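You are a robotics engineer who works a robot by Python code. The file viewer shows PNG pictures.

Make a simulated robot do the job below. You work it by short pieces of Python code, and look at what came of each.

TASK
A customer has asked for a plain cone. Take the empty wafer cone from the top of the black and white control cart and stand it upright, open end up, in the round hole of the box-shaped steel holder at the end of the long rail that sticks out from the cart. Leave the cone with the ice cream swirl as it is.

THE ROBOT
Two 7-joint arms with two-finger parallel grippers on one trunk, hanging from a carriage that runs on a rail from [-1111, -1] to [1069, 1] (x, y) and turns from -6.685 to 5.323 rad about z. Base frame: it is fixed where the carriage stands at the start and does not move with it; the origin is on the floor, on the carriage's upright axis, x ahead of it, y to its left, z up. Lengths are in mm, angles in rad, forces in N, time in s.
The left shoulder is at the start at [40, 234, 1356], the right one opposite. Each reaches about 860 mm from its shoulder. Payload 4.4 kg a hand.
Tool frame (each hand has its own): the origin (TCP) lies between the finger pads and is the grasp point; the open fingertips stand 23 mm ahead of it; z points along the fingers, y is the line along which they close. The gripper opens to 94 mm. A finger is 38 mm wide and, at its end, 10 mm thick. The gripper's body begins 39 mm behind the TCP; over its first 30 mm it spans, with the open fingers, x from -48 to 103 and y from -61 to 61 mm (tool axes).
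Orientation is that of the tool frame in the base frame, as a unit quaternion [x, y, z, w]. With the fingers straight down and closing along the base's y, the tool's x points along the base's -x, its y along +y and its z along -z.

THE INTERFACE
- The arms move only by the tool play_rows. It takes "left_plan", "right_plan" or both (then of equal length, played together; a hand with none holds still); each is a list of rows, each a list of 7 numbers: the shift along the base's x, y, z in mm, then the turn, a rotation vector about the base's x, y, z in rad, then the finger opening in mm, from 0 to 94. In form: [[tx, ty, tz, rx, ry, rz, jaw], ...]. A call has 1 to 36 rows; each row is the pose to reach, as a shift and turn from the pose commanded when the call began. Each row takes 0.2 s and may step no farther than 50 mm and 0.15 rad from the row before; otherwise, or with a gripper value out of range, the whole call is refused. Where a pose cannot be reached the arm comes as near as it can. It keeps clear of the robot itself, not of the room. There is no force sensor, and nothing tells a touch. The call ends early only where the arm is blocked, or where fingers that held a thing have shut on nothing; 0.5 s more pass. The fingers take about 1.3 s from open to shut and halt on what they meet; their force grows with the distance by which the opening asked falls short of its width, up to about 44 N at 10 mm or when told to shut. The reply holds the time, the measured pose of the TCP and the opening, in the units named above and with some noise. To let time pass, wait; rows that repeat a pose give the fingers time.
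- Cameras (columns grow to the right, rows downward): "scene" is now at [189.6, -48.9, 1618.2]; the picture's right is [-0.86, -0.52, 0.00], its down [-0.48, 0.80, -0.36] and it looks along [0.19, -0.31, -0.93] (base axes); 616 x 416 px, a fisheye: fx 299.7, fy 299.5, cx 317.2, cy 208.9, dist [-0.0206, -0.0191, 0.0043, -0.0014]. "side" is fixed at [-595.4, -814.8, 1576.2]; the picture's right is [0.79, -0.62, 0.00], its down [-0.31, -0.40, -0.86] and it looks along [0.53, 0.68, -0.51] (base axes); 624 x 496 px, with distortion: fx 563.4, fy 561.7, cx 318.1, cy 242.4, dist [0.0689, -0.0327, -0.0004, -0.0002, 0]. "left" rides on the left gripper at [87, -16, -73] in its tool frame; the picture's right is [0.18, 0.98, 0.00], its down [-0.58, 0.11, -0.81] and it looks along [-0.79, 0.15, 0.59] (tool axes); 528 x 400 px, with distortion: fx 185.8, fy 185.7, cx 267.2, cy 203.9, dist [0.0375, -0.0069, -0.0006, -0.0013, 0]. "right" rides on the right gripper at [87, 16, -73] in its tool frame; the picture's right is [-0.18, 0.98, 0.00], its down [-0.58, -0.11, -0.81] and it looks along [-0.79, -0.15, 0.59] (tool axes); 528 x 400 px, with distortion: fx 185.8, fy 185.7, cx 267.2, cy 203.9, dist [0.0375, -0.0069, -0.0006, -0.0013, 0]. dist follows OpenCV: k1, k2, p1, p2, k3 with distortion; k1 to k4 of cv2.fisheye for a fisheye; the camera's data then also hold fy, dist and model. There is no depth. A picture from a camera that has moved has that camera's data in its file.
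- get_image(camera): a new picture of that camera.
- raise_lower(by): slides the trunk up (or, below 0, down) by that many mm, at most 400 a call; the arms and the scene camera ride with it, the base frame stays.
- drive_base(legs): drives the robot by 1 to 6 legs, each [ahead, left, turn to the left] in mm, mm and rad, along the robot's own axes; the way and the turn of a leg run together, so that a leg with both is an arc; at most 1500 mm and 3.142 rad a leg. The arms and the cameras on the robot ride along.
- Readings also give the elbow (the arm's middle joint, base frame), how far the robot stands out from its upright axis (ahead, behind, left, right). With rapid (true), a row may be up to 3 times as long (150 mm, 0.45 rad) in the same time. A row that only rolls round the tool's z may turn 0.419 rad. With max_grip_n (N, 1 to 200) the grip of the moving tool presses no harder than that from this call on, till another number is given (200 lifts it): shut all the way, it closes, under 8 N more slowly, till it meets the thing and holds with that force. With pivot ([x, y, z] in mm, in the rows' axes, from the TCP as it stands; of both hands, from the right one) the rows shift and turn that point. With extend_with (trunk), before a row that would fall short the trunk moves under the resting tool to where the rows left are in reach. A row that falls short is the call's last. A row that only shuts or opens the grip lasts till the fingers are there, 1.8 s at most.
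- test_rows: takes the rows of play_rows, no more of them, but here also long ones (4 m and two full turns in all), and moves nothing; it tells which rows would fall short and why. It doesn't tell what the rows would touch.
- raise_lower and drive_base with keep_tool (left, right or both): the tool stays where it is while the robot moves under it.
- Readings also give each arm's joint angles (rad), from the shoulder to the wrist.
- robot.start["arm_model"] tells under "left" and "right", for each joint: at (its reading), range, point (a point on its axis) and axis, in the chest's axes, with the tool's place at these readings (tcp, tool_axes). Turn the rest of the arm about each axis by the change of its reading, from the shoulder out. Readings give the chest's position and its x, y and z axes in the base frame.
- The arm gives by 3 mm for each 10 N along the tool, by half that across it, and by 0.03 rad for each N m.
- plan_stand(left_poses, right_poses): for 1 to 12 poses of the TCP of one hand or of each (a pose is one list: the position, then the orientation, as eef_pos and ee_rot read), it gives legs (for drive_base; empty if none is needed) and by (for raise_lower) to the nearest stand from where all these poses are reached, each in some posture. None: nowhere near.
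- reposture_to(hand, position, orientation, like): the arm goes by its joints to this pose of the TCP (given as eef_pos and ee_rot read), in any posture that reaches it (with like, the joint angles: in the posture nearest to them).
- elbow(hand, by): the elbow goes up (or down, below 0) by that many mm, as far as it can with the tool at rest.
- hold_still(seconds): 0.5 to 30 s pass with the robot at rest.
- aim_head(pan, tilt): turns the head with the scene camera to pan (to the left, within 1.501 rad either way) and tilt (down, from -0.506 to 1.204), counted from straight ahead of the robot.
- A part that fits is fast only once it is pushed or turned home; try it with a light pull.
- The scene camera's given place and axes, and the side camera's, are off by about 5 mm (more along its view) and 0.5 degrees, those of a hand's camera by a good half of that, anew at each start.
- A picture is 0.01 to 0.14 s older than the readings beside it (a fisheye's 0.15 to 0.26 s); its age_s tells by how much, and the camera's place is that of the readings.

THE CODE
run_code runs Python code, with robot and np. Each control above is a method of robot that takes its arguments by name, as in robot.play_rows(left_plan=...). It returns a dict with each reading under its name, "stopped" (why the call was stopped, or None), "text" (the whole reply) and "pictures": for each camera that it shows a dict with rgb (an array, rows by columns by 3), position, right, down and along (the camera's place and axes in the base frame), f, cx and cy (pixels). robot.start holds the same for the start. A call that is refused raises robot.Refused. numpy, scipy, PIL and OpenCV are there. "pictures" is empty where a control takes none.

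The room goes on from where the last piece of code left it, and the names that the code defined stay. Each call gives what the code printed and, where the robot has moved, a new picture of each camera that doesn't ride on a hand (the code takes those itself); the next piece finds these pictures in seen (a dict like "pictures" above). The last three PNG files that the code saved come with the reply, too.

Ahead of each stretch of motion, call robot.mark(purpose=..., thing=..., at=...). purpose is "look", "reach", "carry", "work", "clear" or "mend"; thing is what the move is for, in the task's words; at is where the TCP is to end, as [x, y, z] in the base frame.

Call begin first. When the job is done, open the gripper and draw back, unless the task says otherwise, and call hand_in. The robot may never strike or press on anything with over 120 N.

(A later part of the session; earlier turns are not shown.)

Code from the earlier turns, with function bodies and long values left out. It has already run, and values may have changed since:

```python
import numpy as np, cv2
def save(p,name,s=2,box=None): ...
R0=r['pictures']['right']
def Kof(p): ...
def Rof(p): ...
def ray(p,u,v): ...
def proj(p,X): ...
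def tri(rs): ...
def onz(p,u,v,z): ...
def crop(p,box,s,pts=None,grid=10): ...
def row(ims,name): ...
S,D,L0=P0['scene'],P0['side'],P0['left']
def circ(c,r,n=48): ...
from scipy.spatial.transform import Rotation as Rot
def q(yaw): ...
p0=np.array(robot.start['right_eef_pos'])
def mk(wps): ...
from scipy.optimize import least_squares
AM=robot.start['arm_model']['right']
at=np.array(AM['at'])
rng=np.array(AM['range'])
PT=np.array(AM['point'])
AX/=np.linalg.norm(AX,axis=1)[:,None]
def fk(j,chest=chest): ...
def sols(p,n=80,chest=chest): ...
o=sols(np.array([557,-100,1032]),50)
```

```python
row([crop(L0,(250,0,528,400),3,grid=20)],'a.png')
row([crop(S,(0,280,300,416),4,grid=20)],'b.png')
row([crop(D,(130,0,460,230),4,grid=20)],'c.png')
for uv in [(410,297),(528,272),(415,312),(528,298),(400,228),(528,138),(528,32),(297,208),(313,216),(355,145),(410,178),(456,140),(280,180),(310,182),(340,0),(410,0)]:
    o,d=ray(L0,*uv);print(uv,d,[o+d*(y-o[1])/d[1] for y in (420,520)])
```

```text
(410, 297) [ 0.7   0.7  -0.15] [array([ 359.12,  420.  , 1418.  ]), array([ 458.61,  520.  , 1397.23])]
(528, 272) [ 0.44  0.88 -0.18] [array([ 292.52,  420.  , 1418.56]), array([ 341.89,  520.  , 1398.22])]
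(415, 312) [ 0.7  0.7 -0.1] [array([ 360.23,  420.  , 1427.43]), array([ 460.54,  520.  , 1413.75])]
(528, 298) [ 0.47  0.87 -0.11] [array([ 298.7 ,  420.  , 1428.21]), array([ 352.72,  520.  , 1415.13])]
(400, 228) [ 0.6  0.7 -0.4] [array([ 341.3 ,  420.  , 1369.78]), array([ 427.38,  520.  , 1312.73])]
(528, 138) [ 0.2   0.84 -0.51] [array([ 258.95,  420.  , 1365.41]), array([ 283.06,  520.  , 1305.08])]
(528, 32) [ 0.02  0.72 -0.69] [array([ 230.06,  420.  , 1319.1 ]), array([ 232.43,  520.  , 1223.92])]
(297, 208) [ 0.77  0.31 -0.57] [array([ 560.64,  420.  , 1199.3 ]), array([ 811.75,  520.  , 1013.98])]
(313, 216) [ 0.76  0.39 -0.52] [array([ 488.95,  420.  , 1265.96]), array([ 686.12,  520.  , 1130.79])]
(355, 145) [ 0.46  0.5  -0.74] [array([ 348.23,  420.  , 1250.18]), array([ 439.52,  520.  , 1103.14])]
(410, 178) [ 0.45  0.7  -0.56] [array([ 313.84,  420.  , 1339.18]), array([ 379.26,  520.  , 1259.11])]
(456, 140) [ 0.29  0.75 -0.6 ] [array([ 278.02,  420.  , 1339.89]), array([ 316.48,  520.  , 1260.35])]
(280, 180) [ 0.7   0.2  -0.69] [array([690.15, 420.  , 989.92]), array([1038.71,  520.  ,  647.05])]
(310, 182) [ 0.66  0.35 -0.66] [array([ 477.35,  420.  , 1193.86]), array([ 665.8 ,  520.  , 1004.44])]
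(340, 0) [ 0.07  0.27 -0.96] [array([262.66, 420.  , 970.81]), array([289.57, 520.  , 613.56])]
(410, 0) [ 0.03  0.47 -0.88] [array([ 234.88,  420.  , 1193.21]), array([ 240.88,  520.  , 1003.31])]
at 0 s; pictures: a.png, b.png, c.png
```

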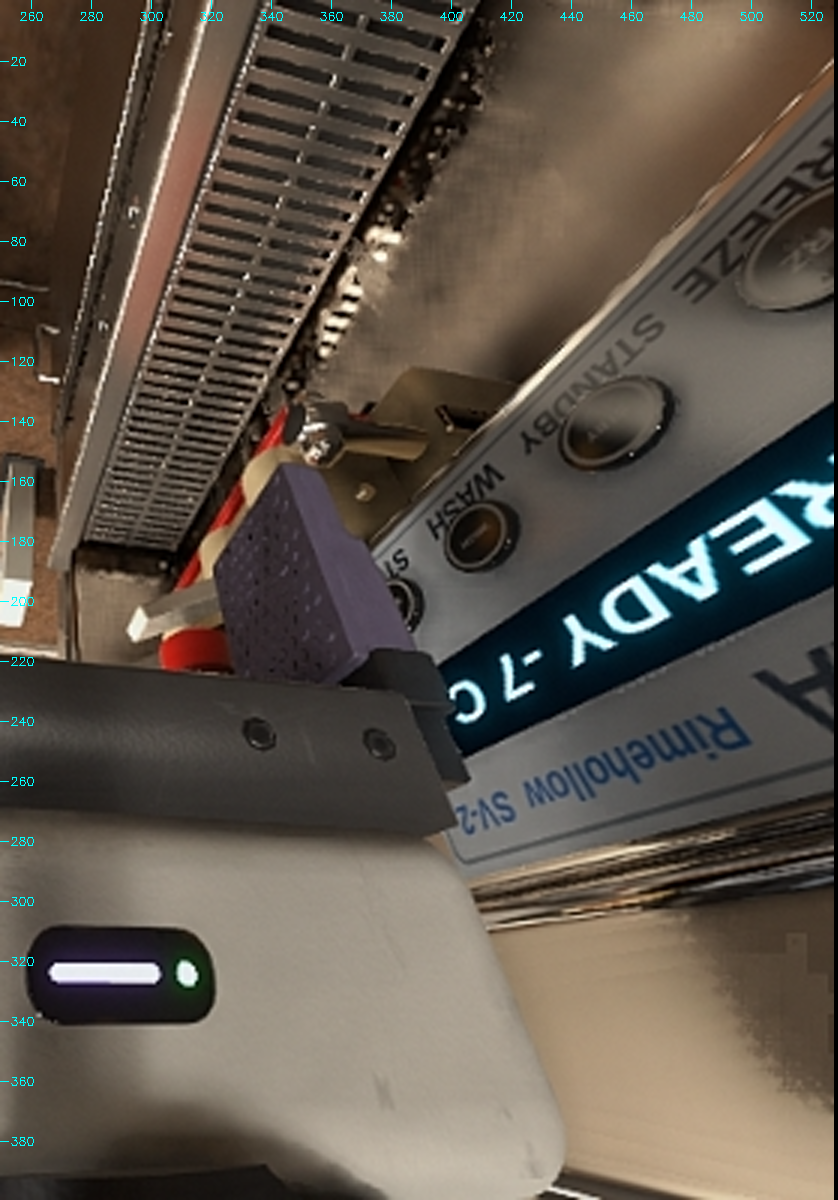

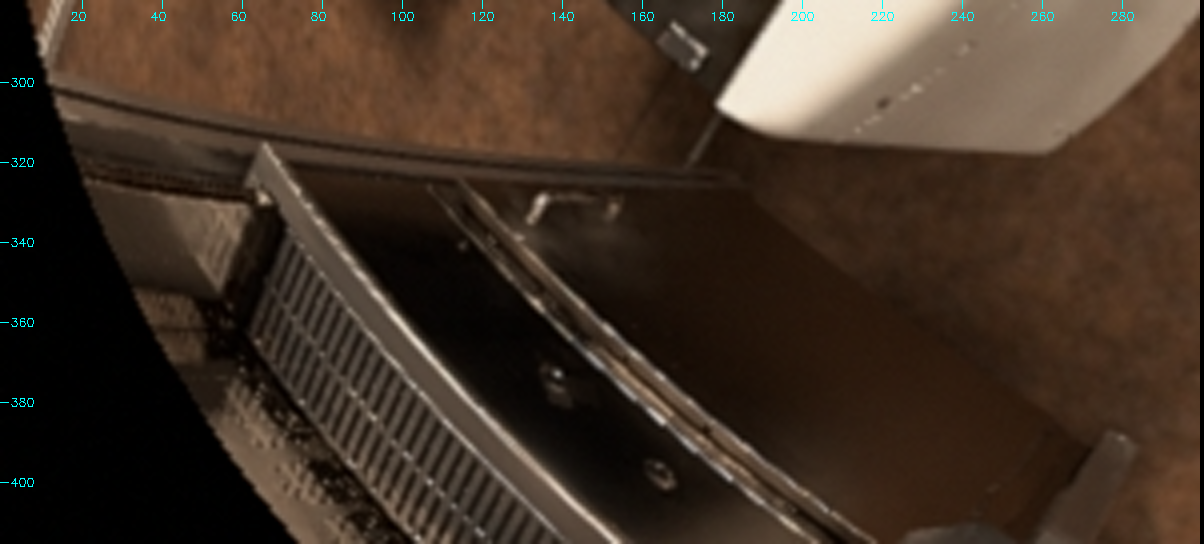

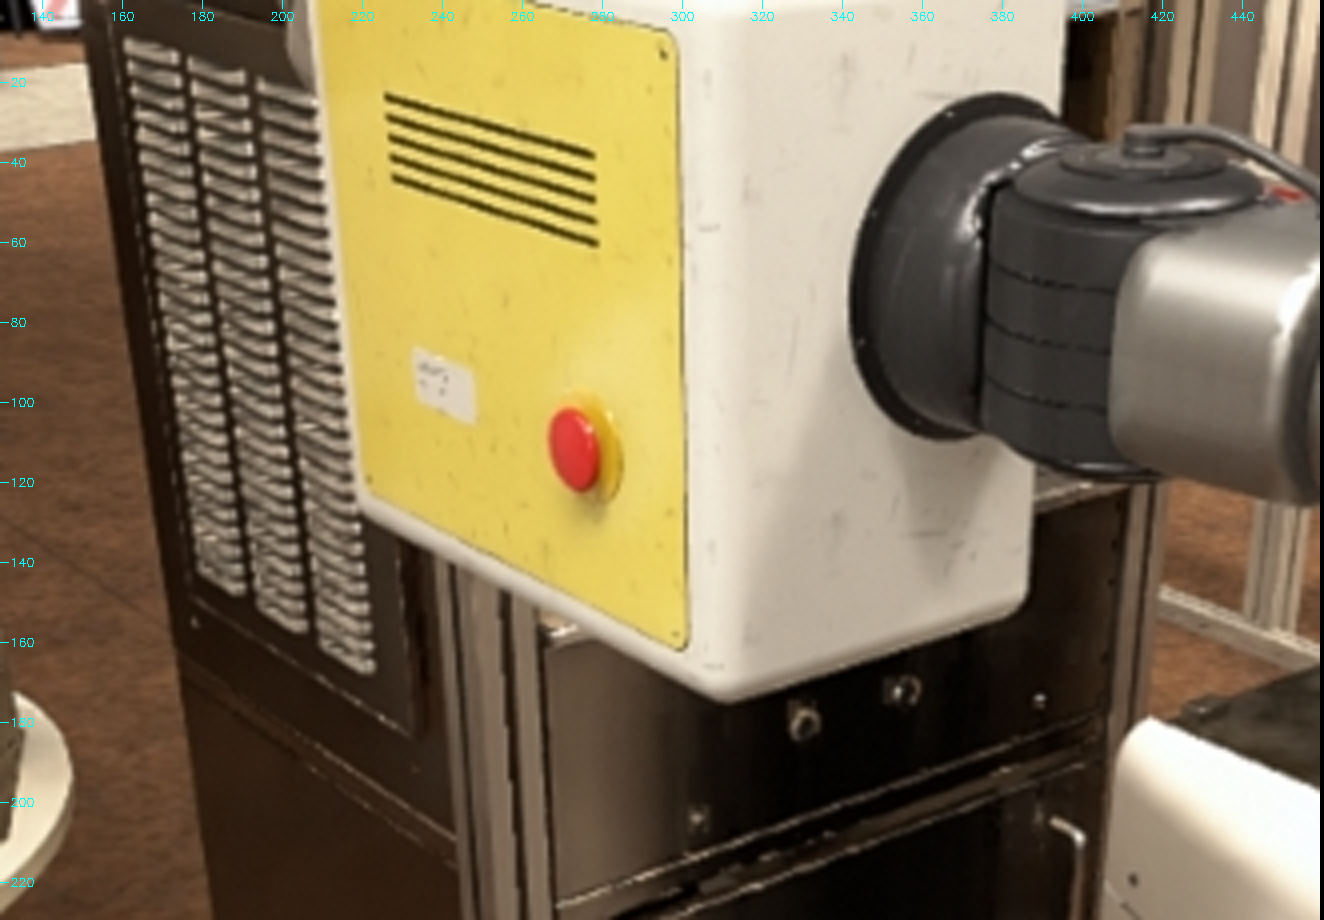

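```python
def rz(a): return Rot.from_rotvec([0,0,a]).as_matrix()
for h in (180,270):
 for yy in (-560,-700):
  for y1,y2 in [(0,-1.57),(0,-2.4)]:
    f=lambda s:y1+(y2-y1)*s
    zz=1210-h
    wps=[[557,-100,1130,y1],[557,-100,1032,y1],[480,-400,zz,f(.2)],[300,yy+70,zz,f(.45)],[50,yy,zz,f(.65)],[-130,yy+30,zz,f(.85)],[-302,-515,zz,y2],[-302,-515,1130-h,y2]]
    r=robot.test_rows(right_plan=mk(wps));print(h,yy,y1,y2,r['text'][:130])
for th in (-0.8,-1.1,-1.4,-1.57,-1.9):
  for y2 in (0,-0.5):
    h=180
    t=rz(-th)@np.array([-302,-515,0])
    wps=[[557,-100,1130,0],[557,-100,1032,0],[t[0],t[1],1032,y2],[t[0],t[1],1130-h,y2]]
    r=robot.test_rows(right_plan=mk(wps));print(th,t,y2,r['text'][:130])
```

```text
180 -560 0 -1.57 right hand would fall short: row 7, 8 (row 7: joint 2, 3 at its end (1 is at the shoulder); short by 92.0 mm and 0.122 rad; anothe
180 -560 0 -2.4 right hand would fall short: row 7, 8 (row 7: joint 2, 3 at its end (1 is at the shoulder); short by 92.0 mm and 0.192 rad; anothe
180 -700 0 -1.57 right hand would fall short: row 7, 8 (row 7: joint 2, 7 at its end (1 is at the shoulder); short by 93.0 mm and 0.105 rad; anothe
180 -700 0 -2.4 right hand would fall short: row 7, 8 (row 7: joint 2, 3 at its end (1 is at the shoulder); short by 75.0 mm and 0.105 rad; anothe
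270 -560 0 -1.57 right hand would fall short: row 7, 8 (row 7: joint 2, 3 at its end (1 is at the shoulder); short by 174.0 mm and 0.227 rad; anoth
270 -560 0 -2.4 right hand would fall short: row 7, 8 (row 7: joint 2, 3 at its end (1 is at the shoulder); short by 174.0 mm and 0.349 rad; anoth
270 -700 0 -1.57 right hand would fall short: row 7, 8 (row 7: joint 2, 3 at its end (1 is at the shoulder); short by 123.0 mm and 0.122 rad; anoth
270 -700 0 -2.4 right hand would fall short: row 7, 8 (row 7: joint 2, 3 at its end (1 is at the shoulder); short by 123.0 mm and 0.192 rad; anoth
-0.8 [ 159.03 -575.45    0.  ] 0 every row is in reach
-0.8 [ 159.03 -575.45    0.  ] -0.5 every row is in reach
-1.1 [ 321.99 -502.75    0.  ] 0 every row is in reach
-1.1 [ 321.99 -502.75    0.  ] -0.5 every row is in reach
-1.4 [ 456.18 -385.14    0.  ] 0 every row is in reach
-1.4 [ 456.18 -385.14    0.  ] -0.5 every row is in reach
-1.57 [ 514.76 -302.41    0.  ] 0 every row is in reach
-1.57 [ 514.76 -302.41    0.  ] -0.5 every row is in reach
-1.9 [ 584.98 -119.29    0.  ] 0 every row is in reach
-1.9 [ 584.98 -119.29    0.  ] -0.5 every row is in reach
at 0 s; pictures: scene, side
```

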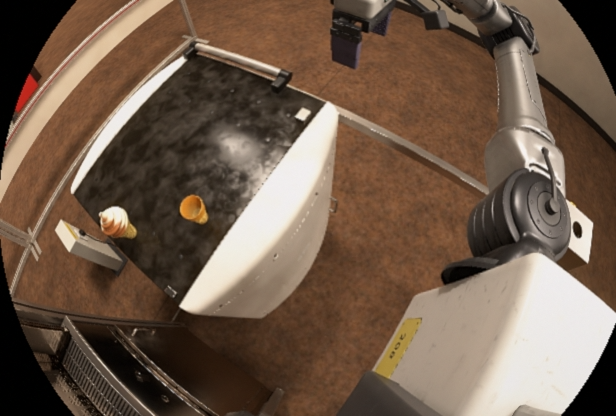

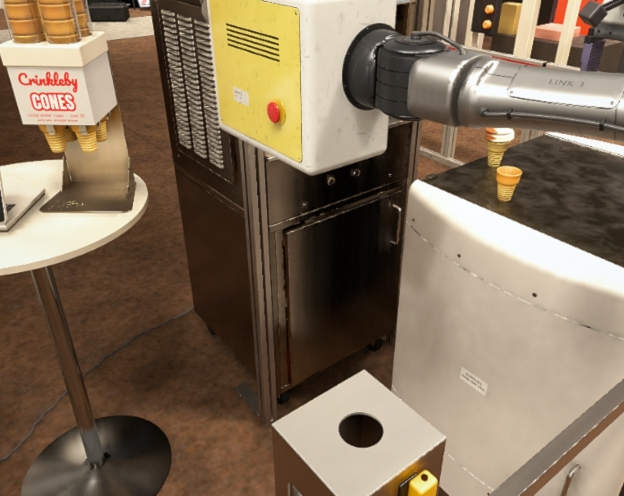

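```python
robot.mark(purpose="look",thing="room above the ice cream machine, for the turn to the steel holder",at=[float(x) for x in p0])
r=robot.aim_head(pan=0.85,tilt=0.3);print(r['text'])
S1=robot.get_image(camera='scene')['pictures']['scene'];print(S1['position'])
row([crop(S1,(0,0,616,416),2.5,grid=40)],'a.png')
```

```text
clock: 2.2
left_eef_pos: [315.5, 304.9, 1371.9]
left_ee_rot: [-0.001, 1.0, 0.0, 0.001]
left_finger_gap: 94.1
left_joint angles: [-0.155, 2.105, 0.557, 2.334, 2.197, -1.454, 0.92]
left_elbow: [97.7, 547.8, 1551.6]
right_eef_pos: [328.5, -399.7, 1358.4]
right_ee_rot: [0.0, 1.0, -0.001, 0.001]
right_finger_gap: 93.9
right_joint angles: [1.574, 1.435, -1.014, 2.215, -1.21, 2.011, -2.279]
right_elbow: [117.9, -604.8, 1370.5]
trunk travel left (down, up): [-493.0, 277.0]
robot x, y, heading: [1.1, -1.8, 0.002]
stands out: [383.0, 94.0, 630.0, 676.0]
chest position: [0.5, -0.3, 1356.8]
chest axes: [[1.0, 0.0, 0.0], [0.0, 1.0, 0.0], [0.0, 0.0, 1.0]]
head pan, tilt: [0.852, 0.3]
[ 223.8   72.8 1692.6]
at 2 s; pictures: scene, side, a.png
```

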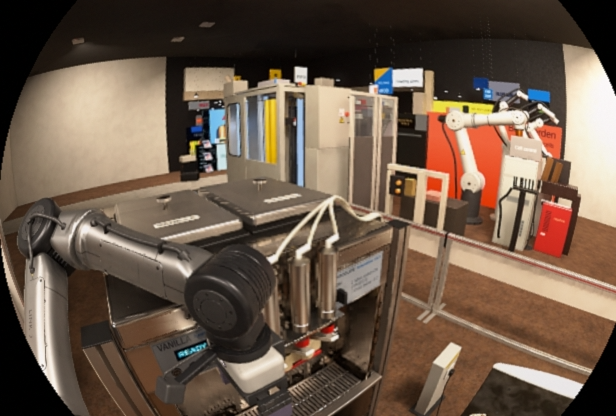

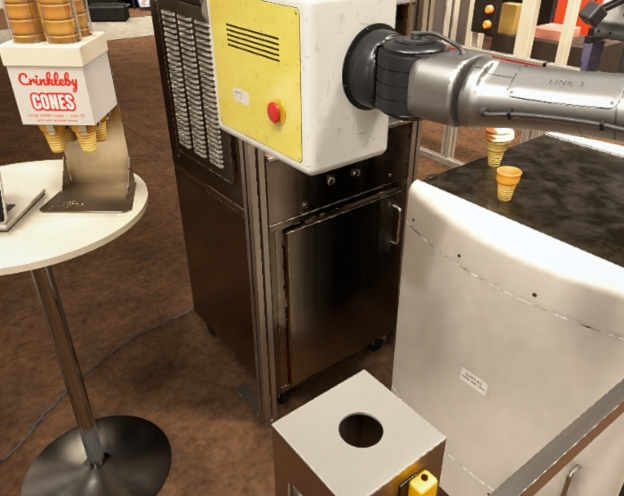

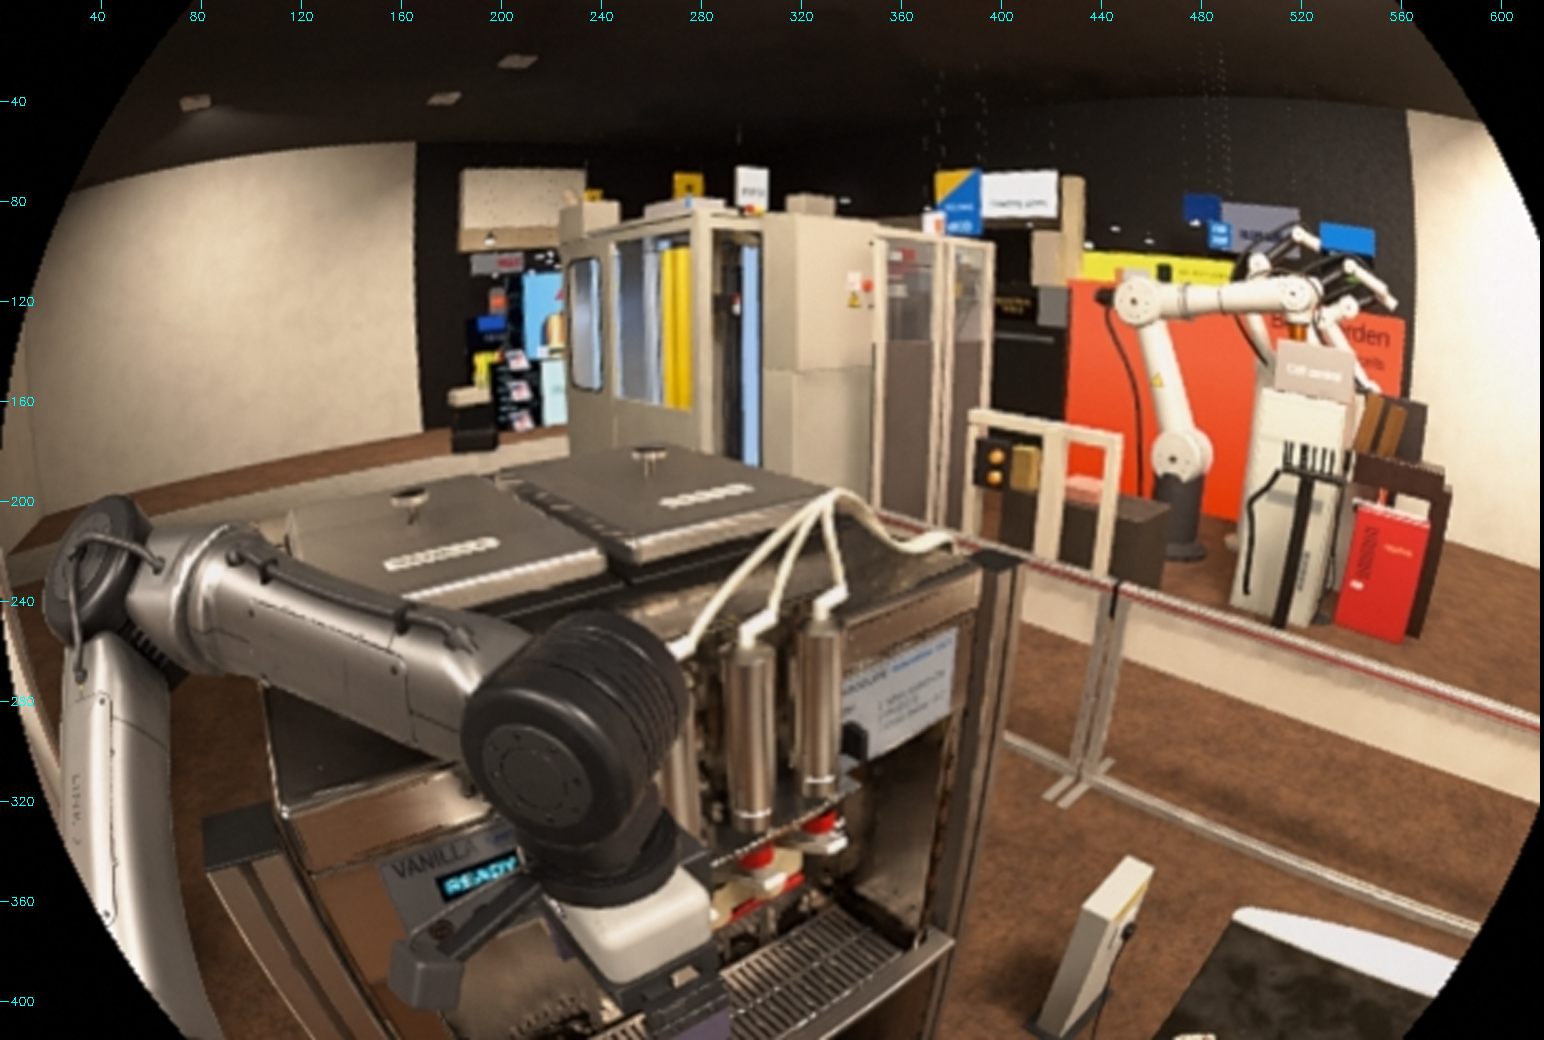

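```python
for n,uv in dict(post=(95,333),post2=(398,223),hose=(333,195),hose2=(275,256),cyl=(300,250),lid=(243,215),knob=(163,195),corner=(112,323)).items():
    o,d=ray(S1,*uv);print(n,[o+d*(y-o[1])/d[1] for y in (330,400,440,520,700)])
from scipy.interpolate import PchipInterpolator
def path(wps,step=40,n=None):
    W=np.array(wps,float);s=np.r_[0,np.cumsum(np.linalg.norm(np.diff(W[:,:3],axis=0),axis=1))]
    f=PchipInterpolator(s,W)
    if n is None:n=int(np.ceil(s[-1]*1.4/step))
    t=np.arange(1,n+1)/n;u=.25*t+.75*(3*t**2-2*t**3)
    return f(u*s[-1])
for yaw in (0,0.3,-0.3):
    wps=[[557,-100,1100,yaw],[557,-100,1032,yaw],[587,-105,1032,yaw],[587,-105,930,yaw],[587,-105,1080,yaw]]
    print(yaw,robot.test_rows(right_plan=mk(wps))['text'])
```

```text
post [array([ 170.53,  330.  , 1521.08]), array([ 156.03,  400.  , 1474.4 ]), array([ 147.74,  440.  , 1447.73]), array([ 131.17,  520.  , 1394.38]), array([  93.89,  700.  , 1274.34])]
post2 [array([ 629.36,  330.  , 1525.42]), array([ 739.73,  400.  , 1479.93]), array([ 802.81,  440.  , 1453.93]), array([ 928.95,  520.  , 1401.93]), array([1212.78,  700.  , 1284.93])]
hose [array([ 475.09,  330.  , 1599.65]), array([ 543.48,  400.  , 1574.36]), array([ 582.56,  440.  , 1559.9 ]), array([ 660.72,  520.  , 1530.99]), array([ 836.59,  700.  , 1465.94])]
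hose2 [array([ 386.16,  330.  , 1544.41]), array([ 430.34,  400.  , 1504.07]), array([ 455.59,  440.  , 1481.03]), array([ 506.09,  520.  , 1434.93]), array([ 619.72,  700.  , 1331.22])]
cyl [array([ 421.84,  330.  , 1541.19]), array([ 475.74,  400.  , 1499.98]), array([ 506.54,  440.  , 1476.43]), array([ 568.14,  520.  , 1429.34]), array([ 706.73,  700.  , 1323.37])]
lid [array([ 350.81,  330.  , 1600.57]), array([ 385.38,  400.  , 1575.52]), array([ 405.13,  440.  , 1561.21]), array([ 444.64,  520.  , 1532.58]), array([ 533.53,  700.  , 1468.17])]
knob [array([ 272.71,  330.  , 1635.36]), array([ 286.02,  400.  , 1619.79]), array([ 293.63,  440.  , 1610.88]), array([ 308.84,  520.  , 1593.08]), array([ 343.07,  700.  , 1553.02])]
corner [array([ 192.91,  330.  , 1526.87]), array([ 184.5 ,  400.  , 1481.76]), array([ 179.7 ,  440.  , 1455.99]), array([ 170.09,  520.  , 1404.44]), array([ 148.47,  700.  , 1288.45])]
0 every row is in reach
0.3 every row is in reach
-0.3 every row is in reach
at 2 s; pictures: scene, side
```

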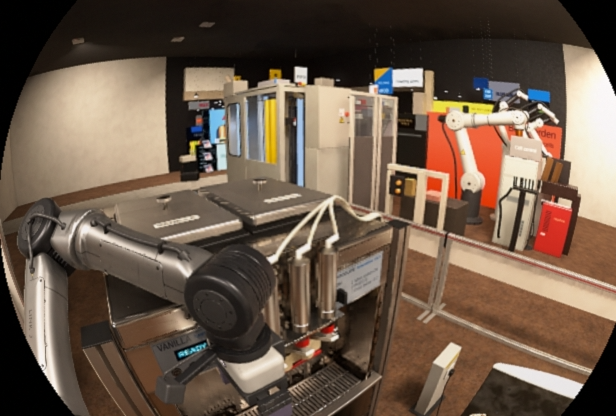

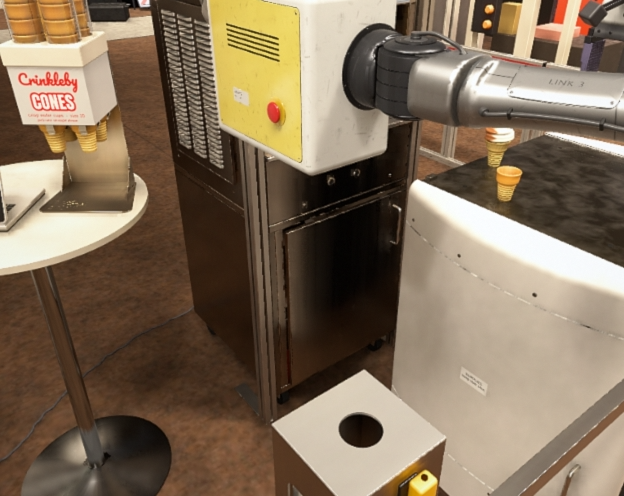

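```python
pre=np.array([557,-100,1085.])
robot.mark(purpose="reach",thing="empty wafer cone",at=list(pre))
robot.aim_head(pan=-0.25,tilt=1.0)
P=path([[*p0,94],[490,-188,1215,84],[*pre,80]])
rows=[[*(p[:3]-p0),0,0,0,p[3]] for p in P]
print(len(rows),np.linalg.norm(np.diff(P[:,:3],axis=0),axis=1).max())
r=robot.play_rows(right_plan=rows);print(r['text'])
R1=robot.get_image(camera='right')['pictures']['right']
row([crop(R1,(0,0,528,400),2.5,proj(R1,circ([557,-100,1027],28.5)),grid=20)],'a.png')
```

```text
17 37.39894435124563
clock: 7.7
left_eef_pos: [315.5, 305.0, 1371.9]
left_ee_rot: [-0.001, 1.0, 0.0, 0.0]
left_finger_gap: 94.1
left_joint angles: [-0.157, 2.105, 0.557, 2.334, 2.196, -1.452, 0.92]
left_elbow: [97.6, 547.3, 1553.8]
right_eef_pos: [557.1, -100.6, 1085.6]
right_ee_rot: [0.001, 1.0, -0.001, -0.002]
right_finger_gap: 79.9
right_joint angles: [1.285, 0.461, -1.454, 1.55, -1.824, 1.557, -2.063]
right_elbow: [374.9, -373.1, 1261.1]
right joints allow a turn about the tool's z of: [5.236, -0.873]
trunk travel left (down, up): [-493.0, 277.0]
robot x, y, heading: [1.1, -1.8, 0.002]
stands out: [610.0, 94.0, 630.0, 445.0]
chest position: [0.3, -0.0, 1355.9]
chest axes: [[1.0, 0.0, 0.0], [0.0, 1.0, 0.0], [0.0, 0.0, 1.0]]
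head pan, tilt: [-0.25, 0.998]
at 8 s; pictures: scene, side, a.png
```

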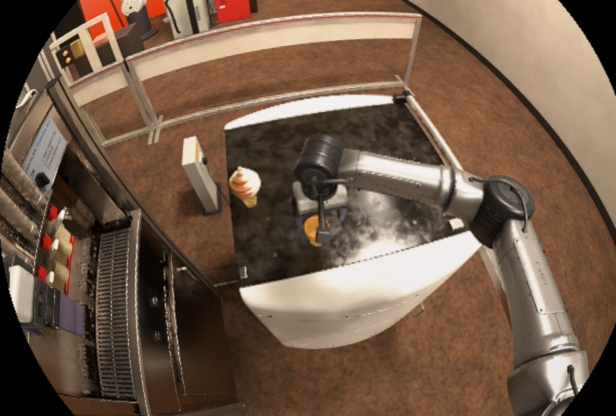

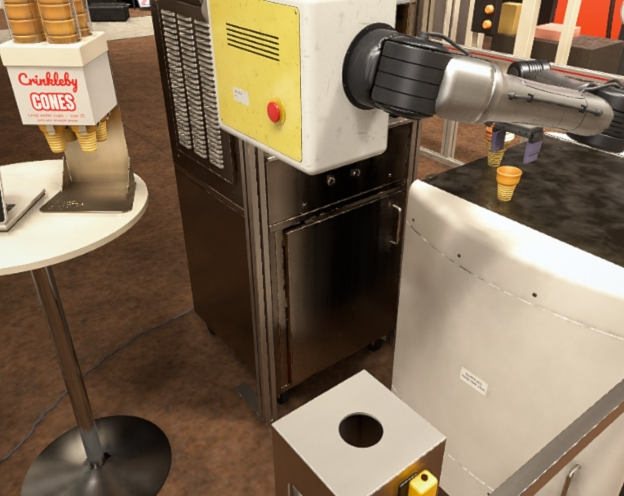

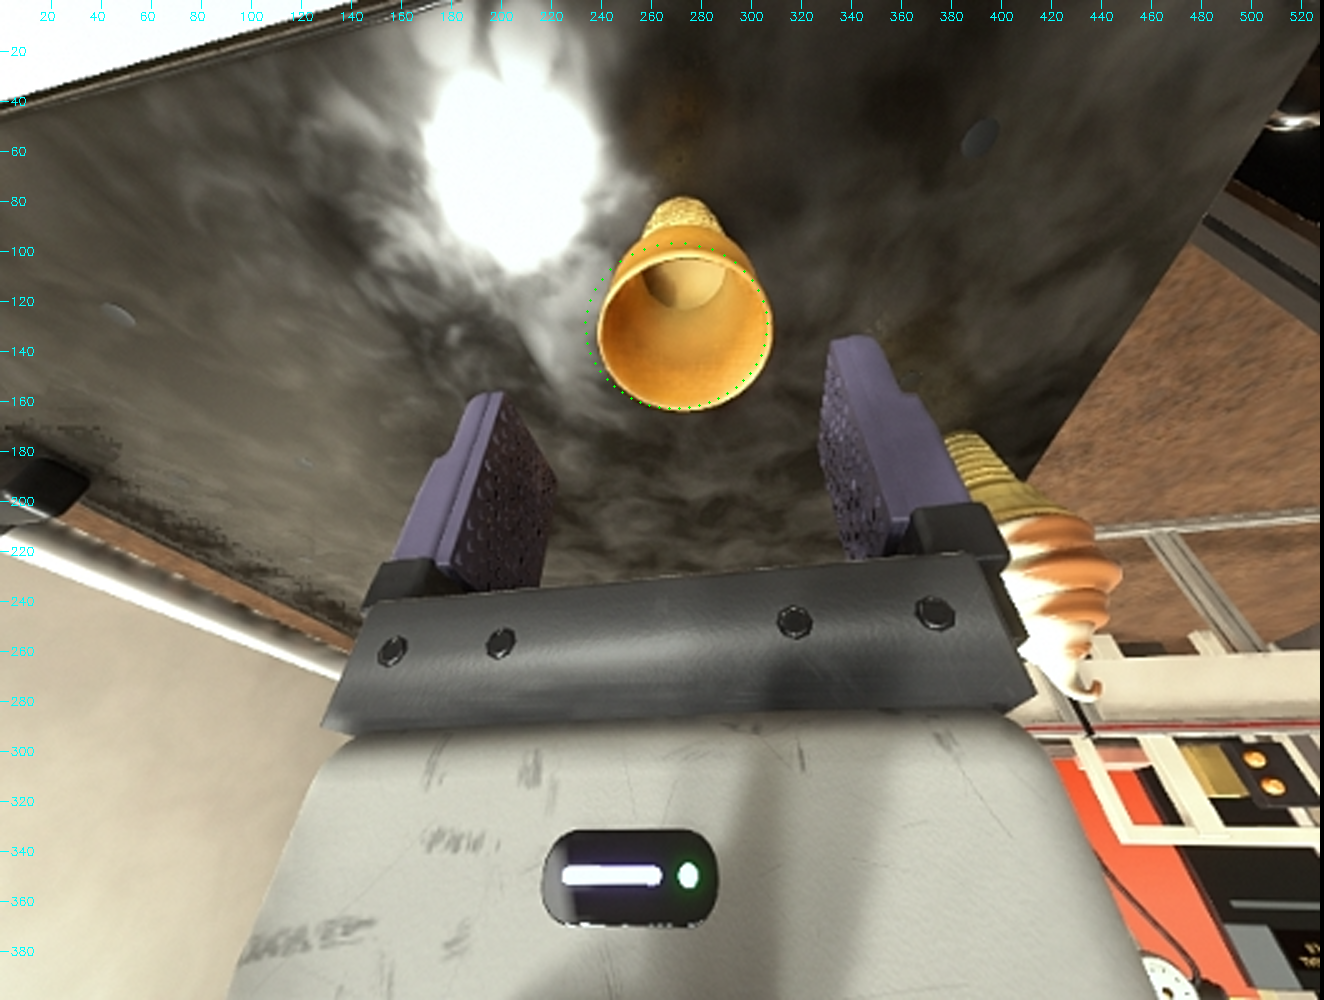

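```python
from scipy.ndimage import map_coordinates, gaussian_filter
def edgepts(p,c,r,ts,chan,sign,w=5):
    # search along the image radius for strongest edge; sign=-1: falls outward
    im=gaussian_filter(chan(p['rgb'].astype(float)),.5);c2=proj(p,circ(c,r)).mean(0);out=[]
    for t in ts:
        e=proj(p,np.array(c)+r*np.array([np.cos(t),np.sin(t),0]))[0];n=(e-c2)/np.linalg.norm(e-c2)
        s=np.arange(-w,w,.1);q_=e+s[:,None]*n
        g=np.gradient(map_coordinates(im,[q_[:,1],q_[:,0]],order=3))*sign
        out.append(q_[np.argmax(g)])
    return np.array(out)
red=lambda a:a[...,0]
e1=edgepts(R1,[558,-98,1027],27.3,np.linspace(-1.75,1.75,30),red,-1,3)
e0=edgepts(R0,[558,-101,1027],28,np.linspace(.74-1.6,.74+1.6,24),red,-1,2.5)
obs=[(R1,e1,1),(R0,e0,.4)]
def fit(obs,x0,fix=None):
    def f(x):
        o=[]
        for p,e,w in obs: o+=[w*(np.linalg.norm(onz(p,*uv,x[2])[:2]-x[:2])-x[3]) for uv in e]
        if fix: o+=[100*(x[fix[0]]-fix[1])]
        return o
    s=least_squares(f,x0);return s.x,np.sqrt(np.mean(s.fun**2))
x,e=fit(obs,[557,-100,1027,28]);print(x,e)
for z in(1020,1024,1028,1032): print(fit(obs[:1],x,(2,z)))
rd1=r
def toolpts(rd,pts): return np.array(rd['right_eef_pos'])+Rot.from_quat(rd['right_ee_rot']).apply(pts)
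def fing(rd):
    g=rd['right_finger_gap']/2
    return toolpts(rd,[[a,s*g,23] for s in(-1,1) for a in np.linspace(-19,19,9)]+[[a,s*g,z] for s in(-1,1) for a in (-19,19) for z in np.linspace(-15,23,9)])
D1=robot.get_image(camera='side')['pictures']['side']
row([crop(R1,(170,60,380,240),6,np.vstack([e1,proj(R1,fing(rd1))]))],'a.png')
row([crop(D1,(475,120,555,210),9,np.vstack([proj(D1,fing(rd1)),proj(D1,circ(x[:3],x[3]))])),crop(R0,(383,100,433,150),10,e0)],'b.png')
```

```text
[ 561.78  -97.88 1023.42   28.54] 0.276071348784181
(array([ 563.91,  -98.2 , 1020.  ,   29.26]), np.float64(0.14868900920581024))
(array([ 561.24,  -97.84, 1024.  ,   28.42]), np.float64(0.14442246661740515))
(array([ 558.57,  -97.48, 1028.  ,   27.58]), np.float64(0.1401559240290029))
(array([ 555.9 ,  -97.12, 1032.  ,   26.74]), np.float64(0.13588938144060558))
at 8 s; pictures: a.png, b.png
```

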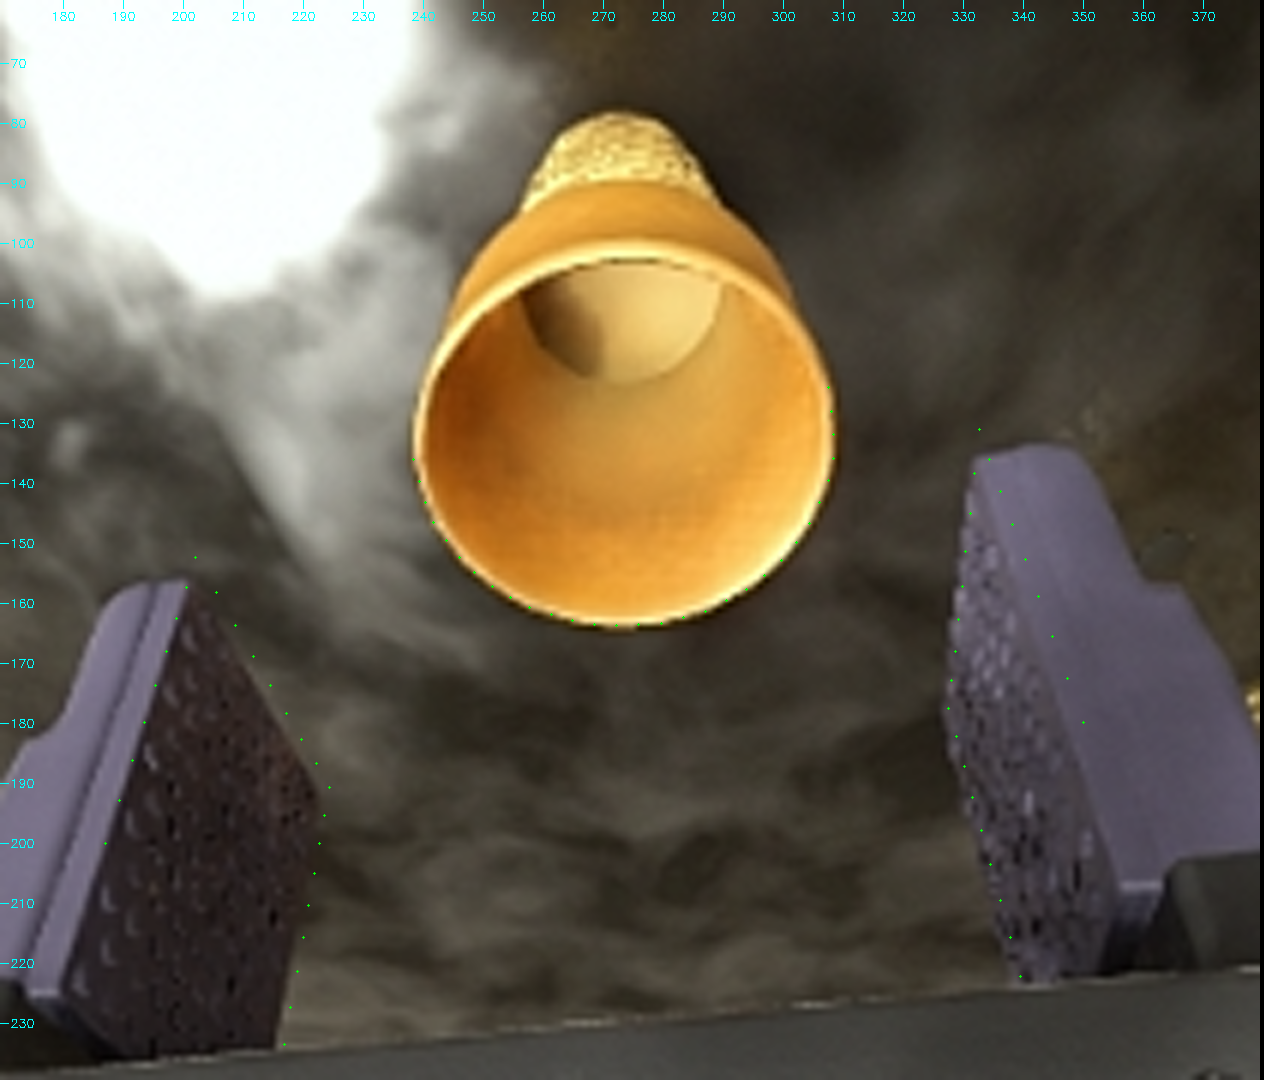

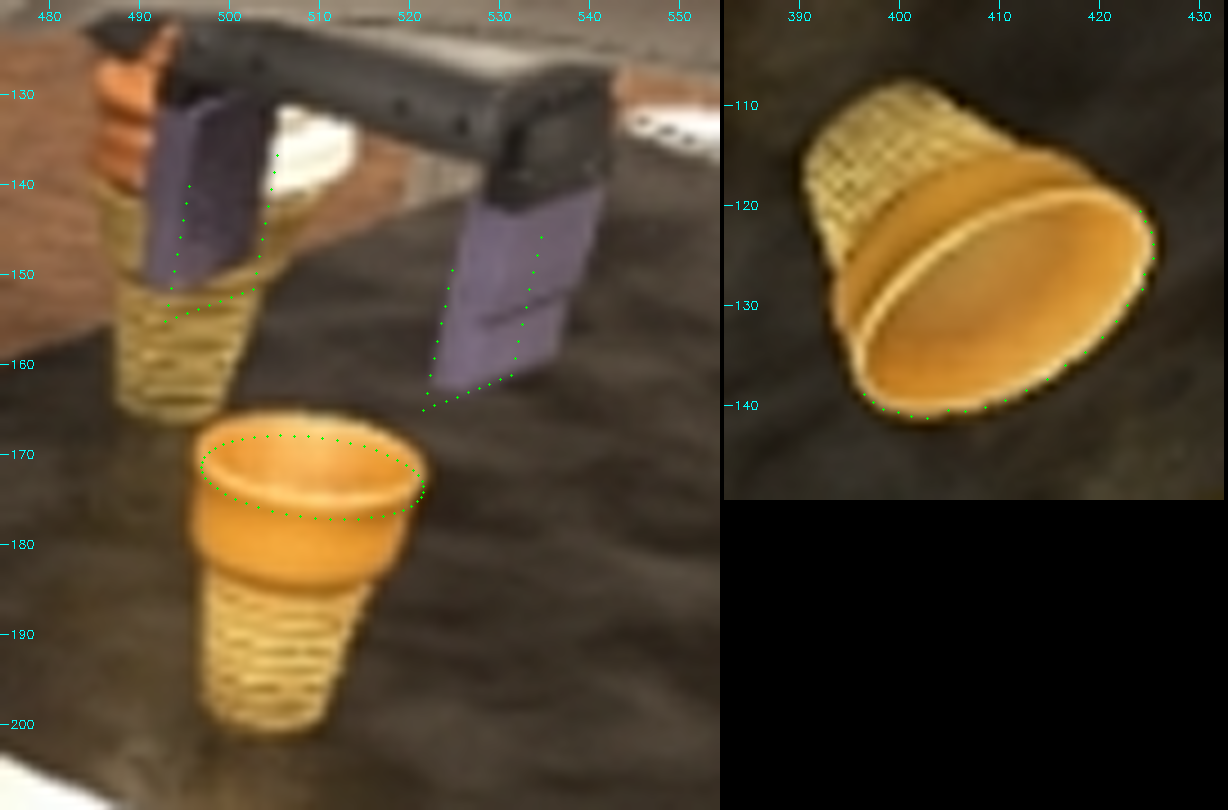

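```python
G=np.array([561.5,-97.2,1029.5])
robot.mark(purpose="reach",thing="empty wafer cone",at=list(G))
P=path([[*pre,80],[560.5,-97.8,1055,76],[*G,70]],n=6)
r=robot.play_rows(right_plan=[[*(p[:3]-pre),0,0,0,p[3]] for p in P],max_grip_n=4);rd2=r
print(r['stopped'],r['right_eef_pos'],r['right_ee_rot'],r['right_finger_gap'])
R2=robot.get_image(camera='right')['pictures']['right']
e2=edgepts(R2,x[:3],x[3],np.linspace(-1.6,1.6,30),red,-1,4)
print(fit([(R1,e1,1),(R2,e2,1)],x),fit([(R2,e2,1)],x,(3,28.5)))
D2=robot.get_image(camera='side')['pictures']['side']
row([crop(R2,(170,80,380,260),4,e2),crop(D2,(475,130,555,210),9)],'a.png')
```

```text
None [566.8, -95.8, 1044.6] [-0.002, 1.0, -0.008, 0.007] 70.6
(array([ 556.99,  -96.95, 1029.77,   27.51]), np.float64(0.9158217288287792)) (array([ 557.02,  -96.75, 1028.76,   28.5 ]), np.float64(1.1871092486215544))
at 9 s; pictures: scene, side, a.png
```

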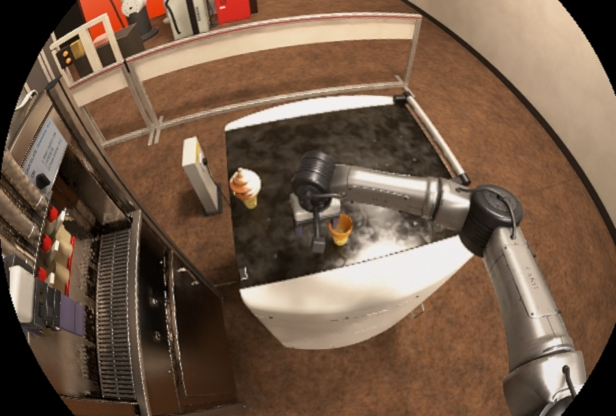

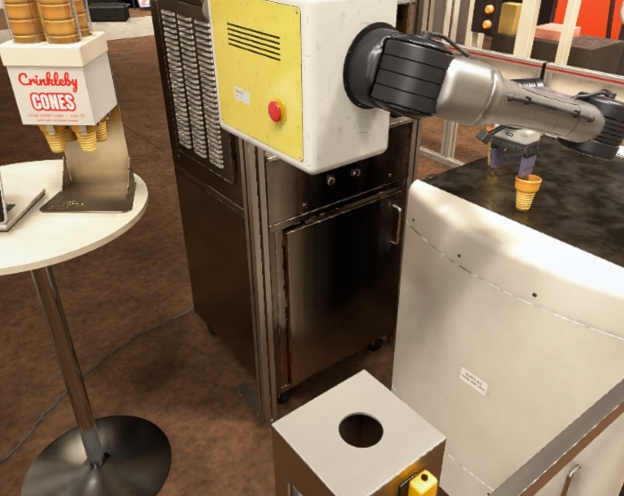

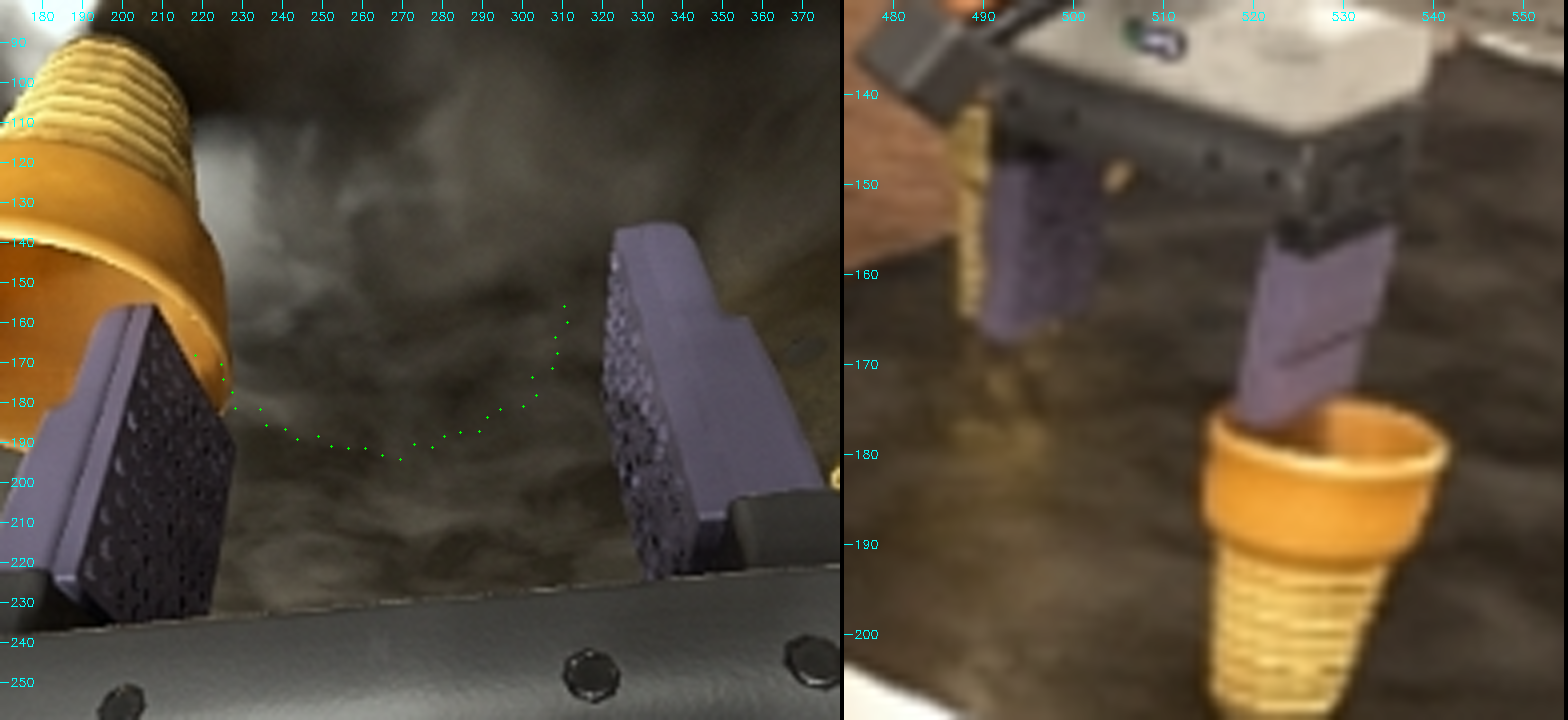

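```python
print(rd2['text'])
U=G+[0,0,45]
robot.mark(purpose="mend",thing="empty wafer cone",at=list(U))
r=robot.play_rows(right_plan=[[0,0,z,0,0,0,70] for z in (12,28,40,45)]);rd3=r
print(r['stopped'],r['right_eef_pos'],r['right_ee_rot'],r['right_finger_gap'])
R3=robot.get_image(camera='right')['pictures']['right']
D3=robot.get_image(camera='side')['pictures']['side']
row([crop(R2,(60,40,380,260),3,grid=20)],'b.png')
row([crop(R3,(60,40,380,260),3,grid=20),crop(D3,(475,130,565,220),7)],'a.png')
```

```text
clock: 9.2
left_eef_pos: [317.2, 305.9, 1373.6]
left_ee_rot: [-0.001, 1.0, 0.0, 0.002]
left_finger_gap: 94.1
left_joint angles: [-0.157, 2.103, 0.555, 2.335, 2.194, -1.45, 0.922]
left_elbow: [98.6, 548.1, 1555.0]
right_eef_pos: [566.8, -95.8, 1044.6]
right_ee_rot: [-0.002, 1.0, -0.008, 0.007]
right_finger_gap: 70.6
right_joint angles: [1.236, 0.421, -1.492, 1.473, -1.887, 1.489, -2.091]
right_elbow: [372.3, -358.7, 1243.6]
right joints allow a turn about the tool's z of: [5.585, -0.873]
trunk travel left (down, up): [-493.0, 277.0]
robot x, y, heading: [1.2, -1.8, 0.002]
stands out: [618.0, 94.0, 630.0, 430.0]
chest position: [1.4, 0.3, 1357.4]
chest axes: [[1.0, 0.0003, 0.0021], [-0.0003, 1.0, 0.0003], [-0.0021, -0.0003, 1.0]]
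head pan, tilt: [-0.25, 0.998]
None [561.6, -96.9, 1077.1] [0.0, 1.0, 0.0, 0.001] 71.0
at 10 s; pictures: scene, side, b.png, a.png
```

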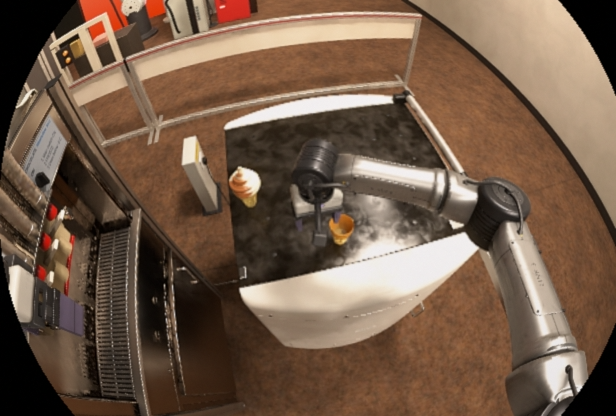

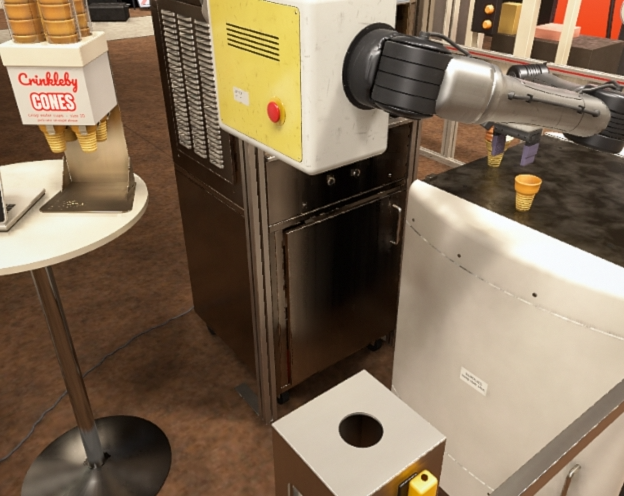

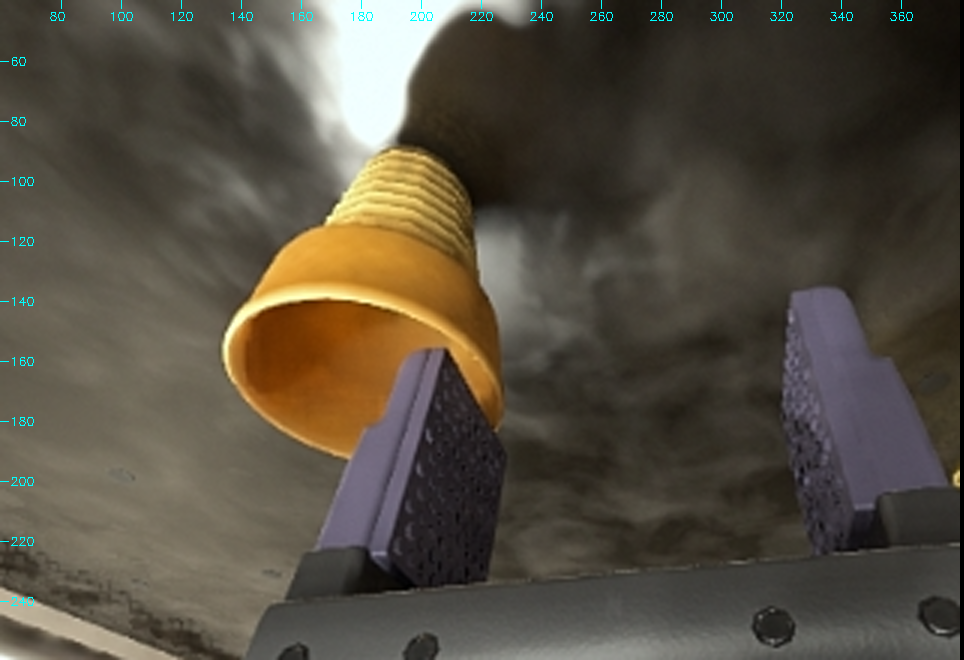

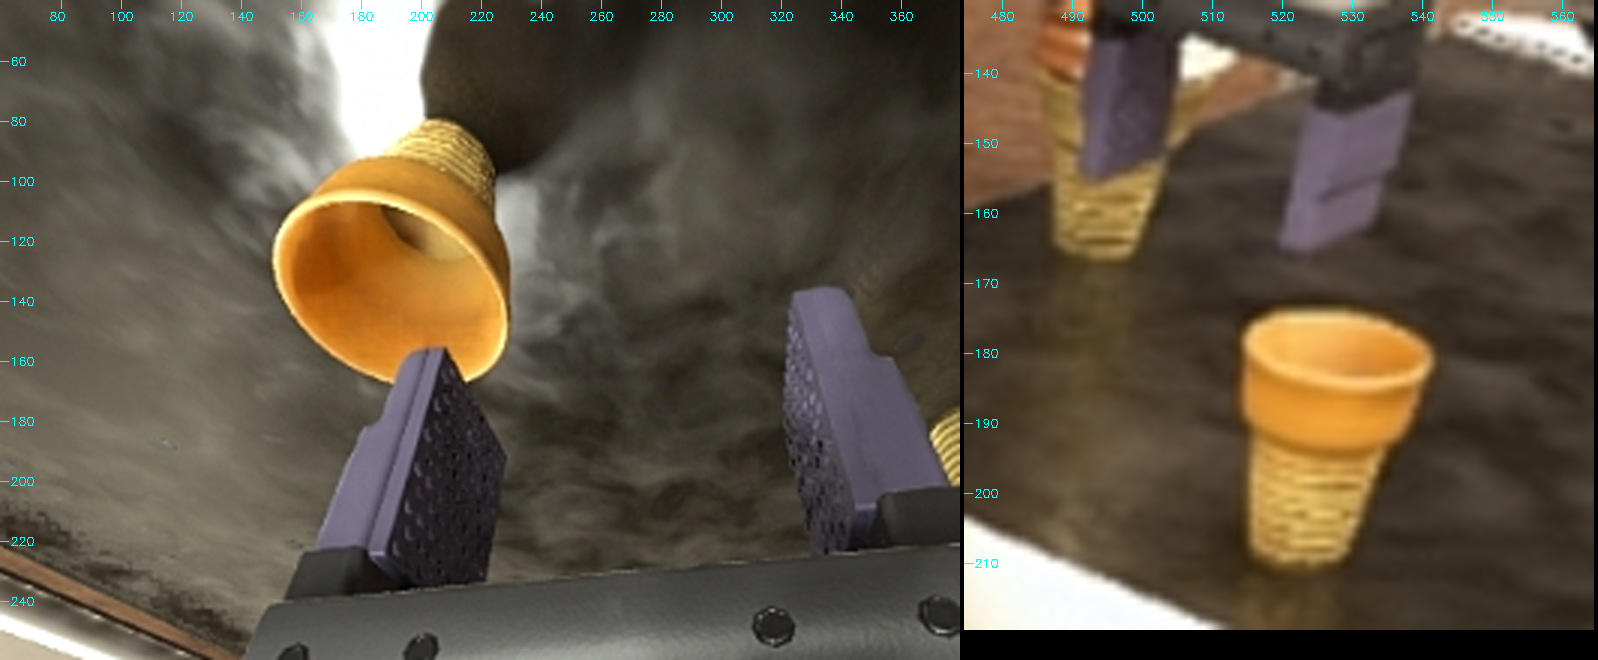

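```python
man=np.array([(150.5,127),(153,140),(165,155),(180,164),(222,163),(228.5,150),(227,135),(158,109)])
x3,e=fit([(R3,man,1)],x,(2,1023.5));print(x3,e)
ts=np.r_[np.linspace(-2.3,-.35,20),np.linspace(.55,1.1,6)]
e3=edgepts(R3,x3[:3],x3[3],ts,red,-1,2.5)
x3,e=fit([(R3,e3,1)],x3,(2,1023.5));print(x3,e)
print(fit([(R3,e3,1)],x3,(3,28.5)))
R3b=robot.get_image(camera='right')['pictures']['right']
row([crop(R3b,(130,60,260,190),6,np.vstack([e3,proj(R3b,circ(x3[:3],x3[3]))])),crop(D3,(475,130,565,220),7,proj(D3,circ(x3[:3],x3[3])))],'a.png')
```

```text
[ 553.24 -156.6  1023.5    28.85] 0.3712834413117385
[ 553.2  -156.25 1023.5    28.38] 0.6007360889742062
(array([ 553.39, -156.44, 1023.13,   28.5 ]), np.float64(0.6028720978214248))
at 10 s; pictures: a.png
```

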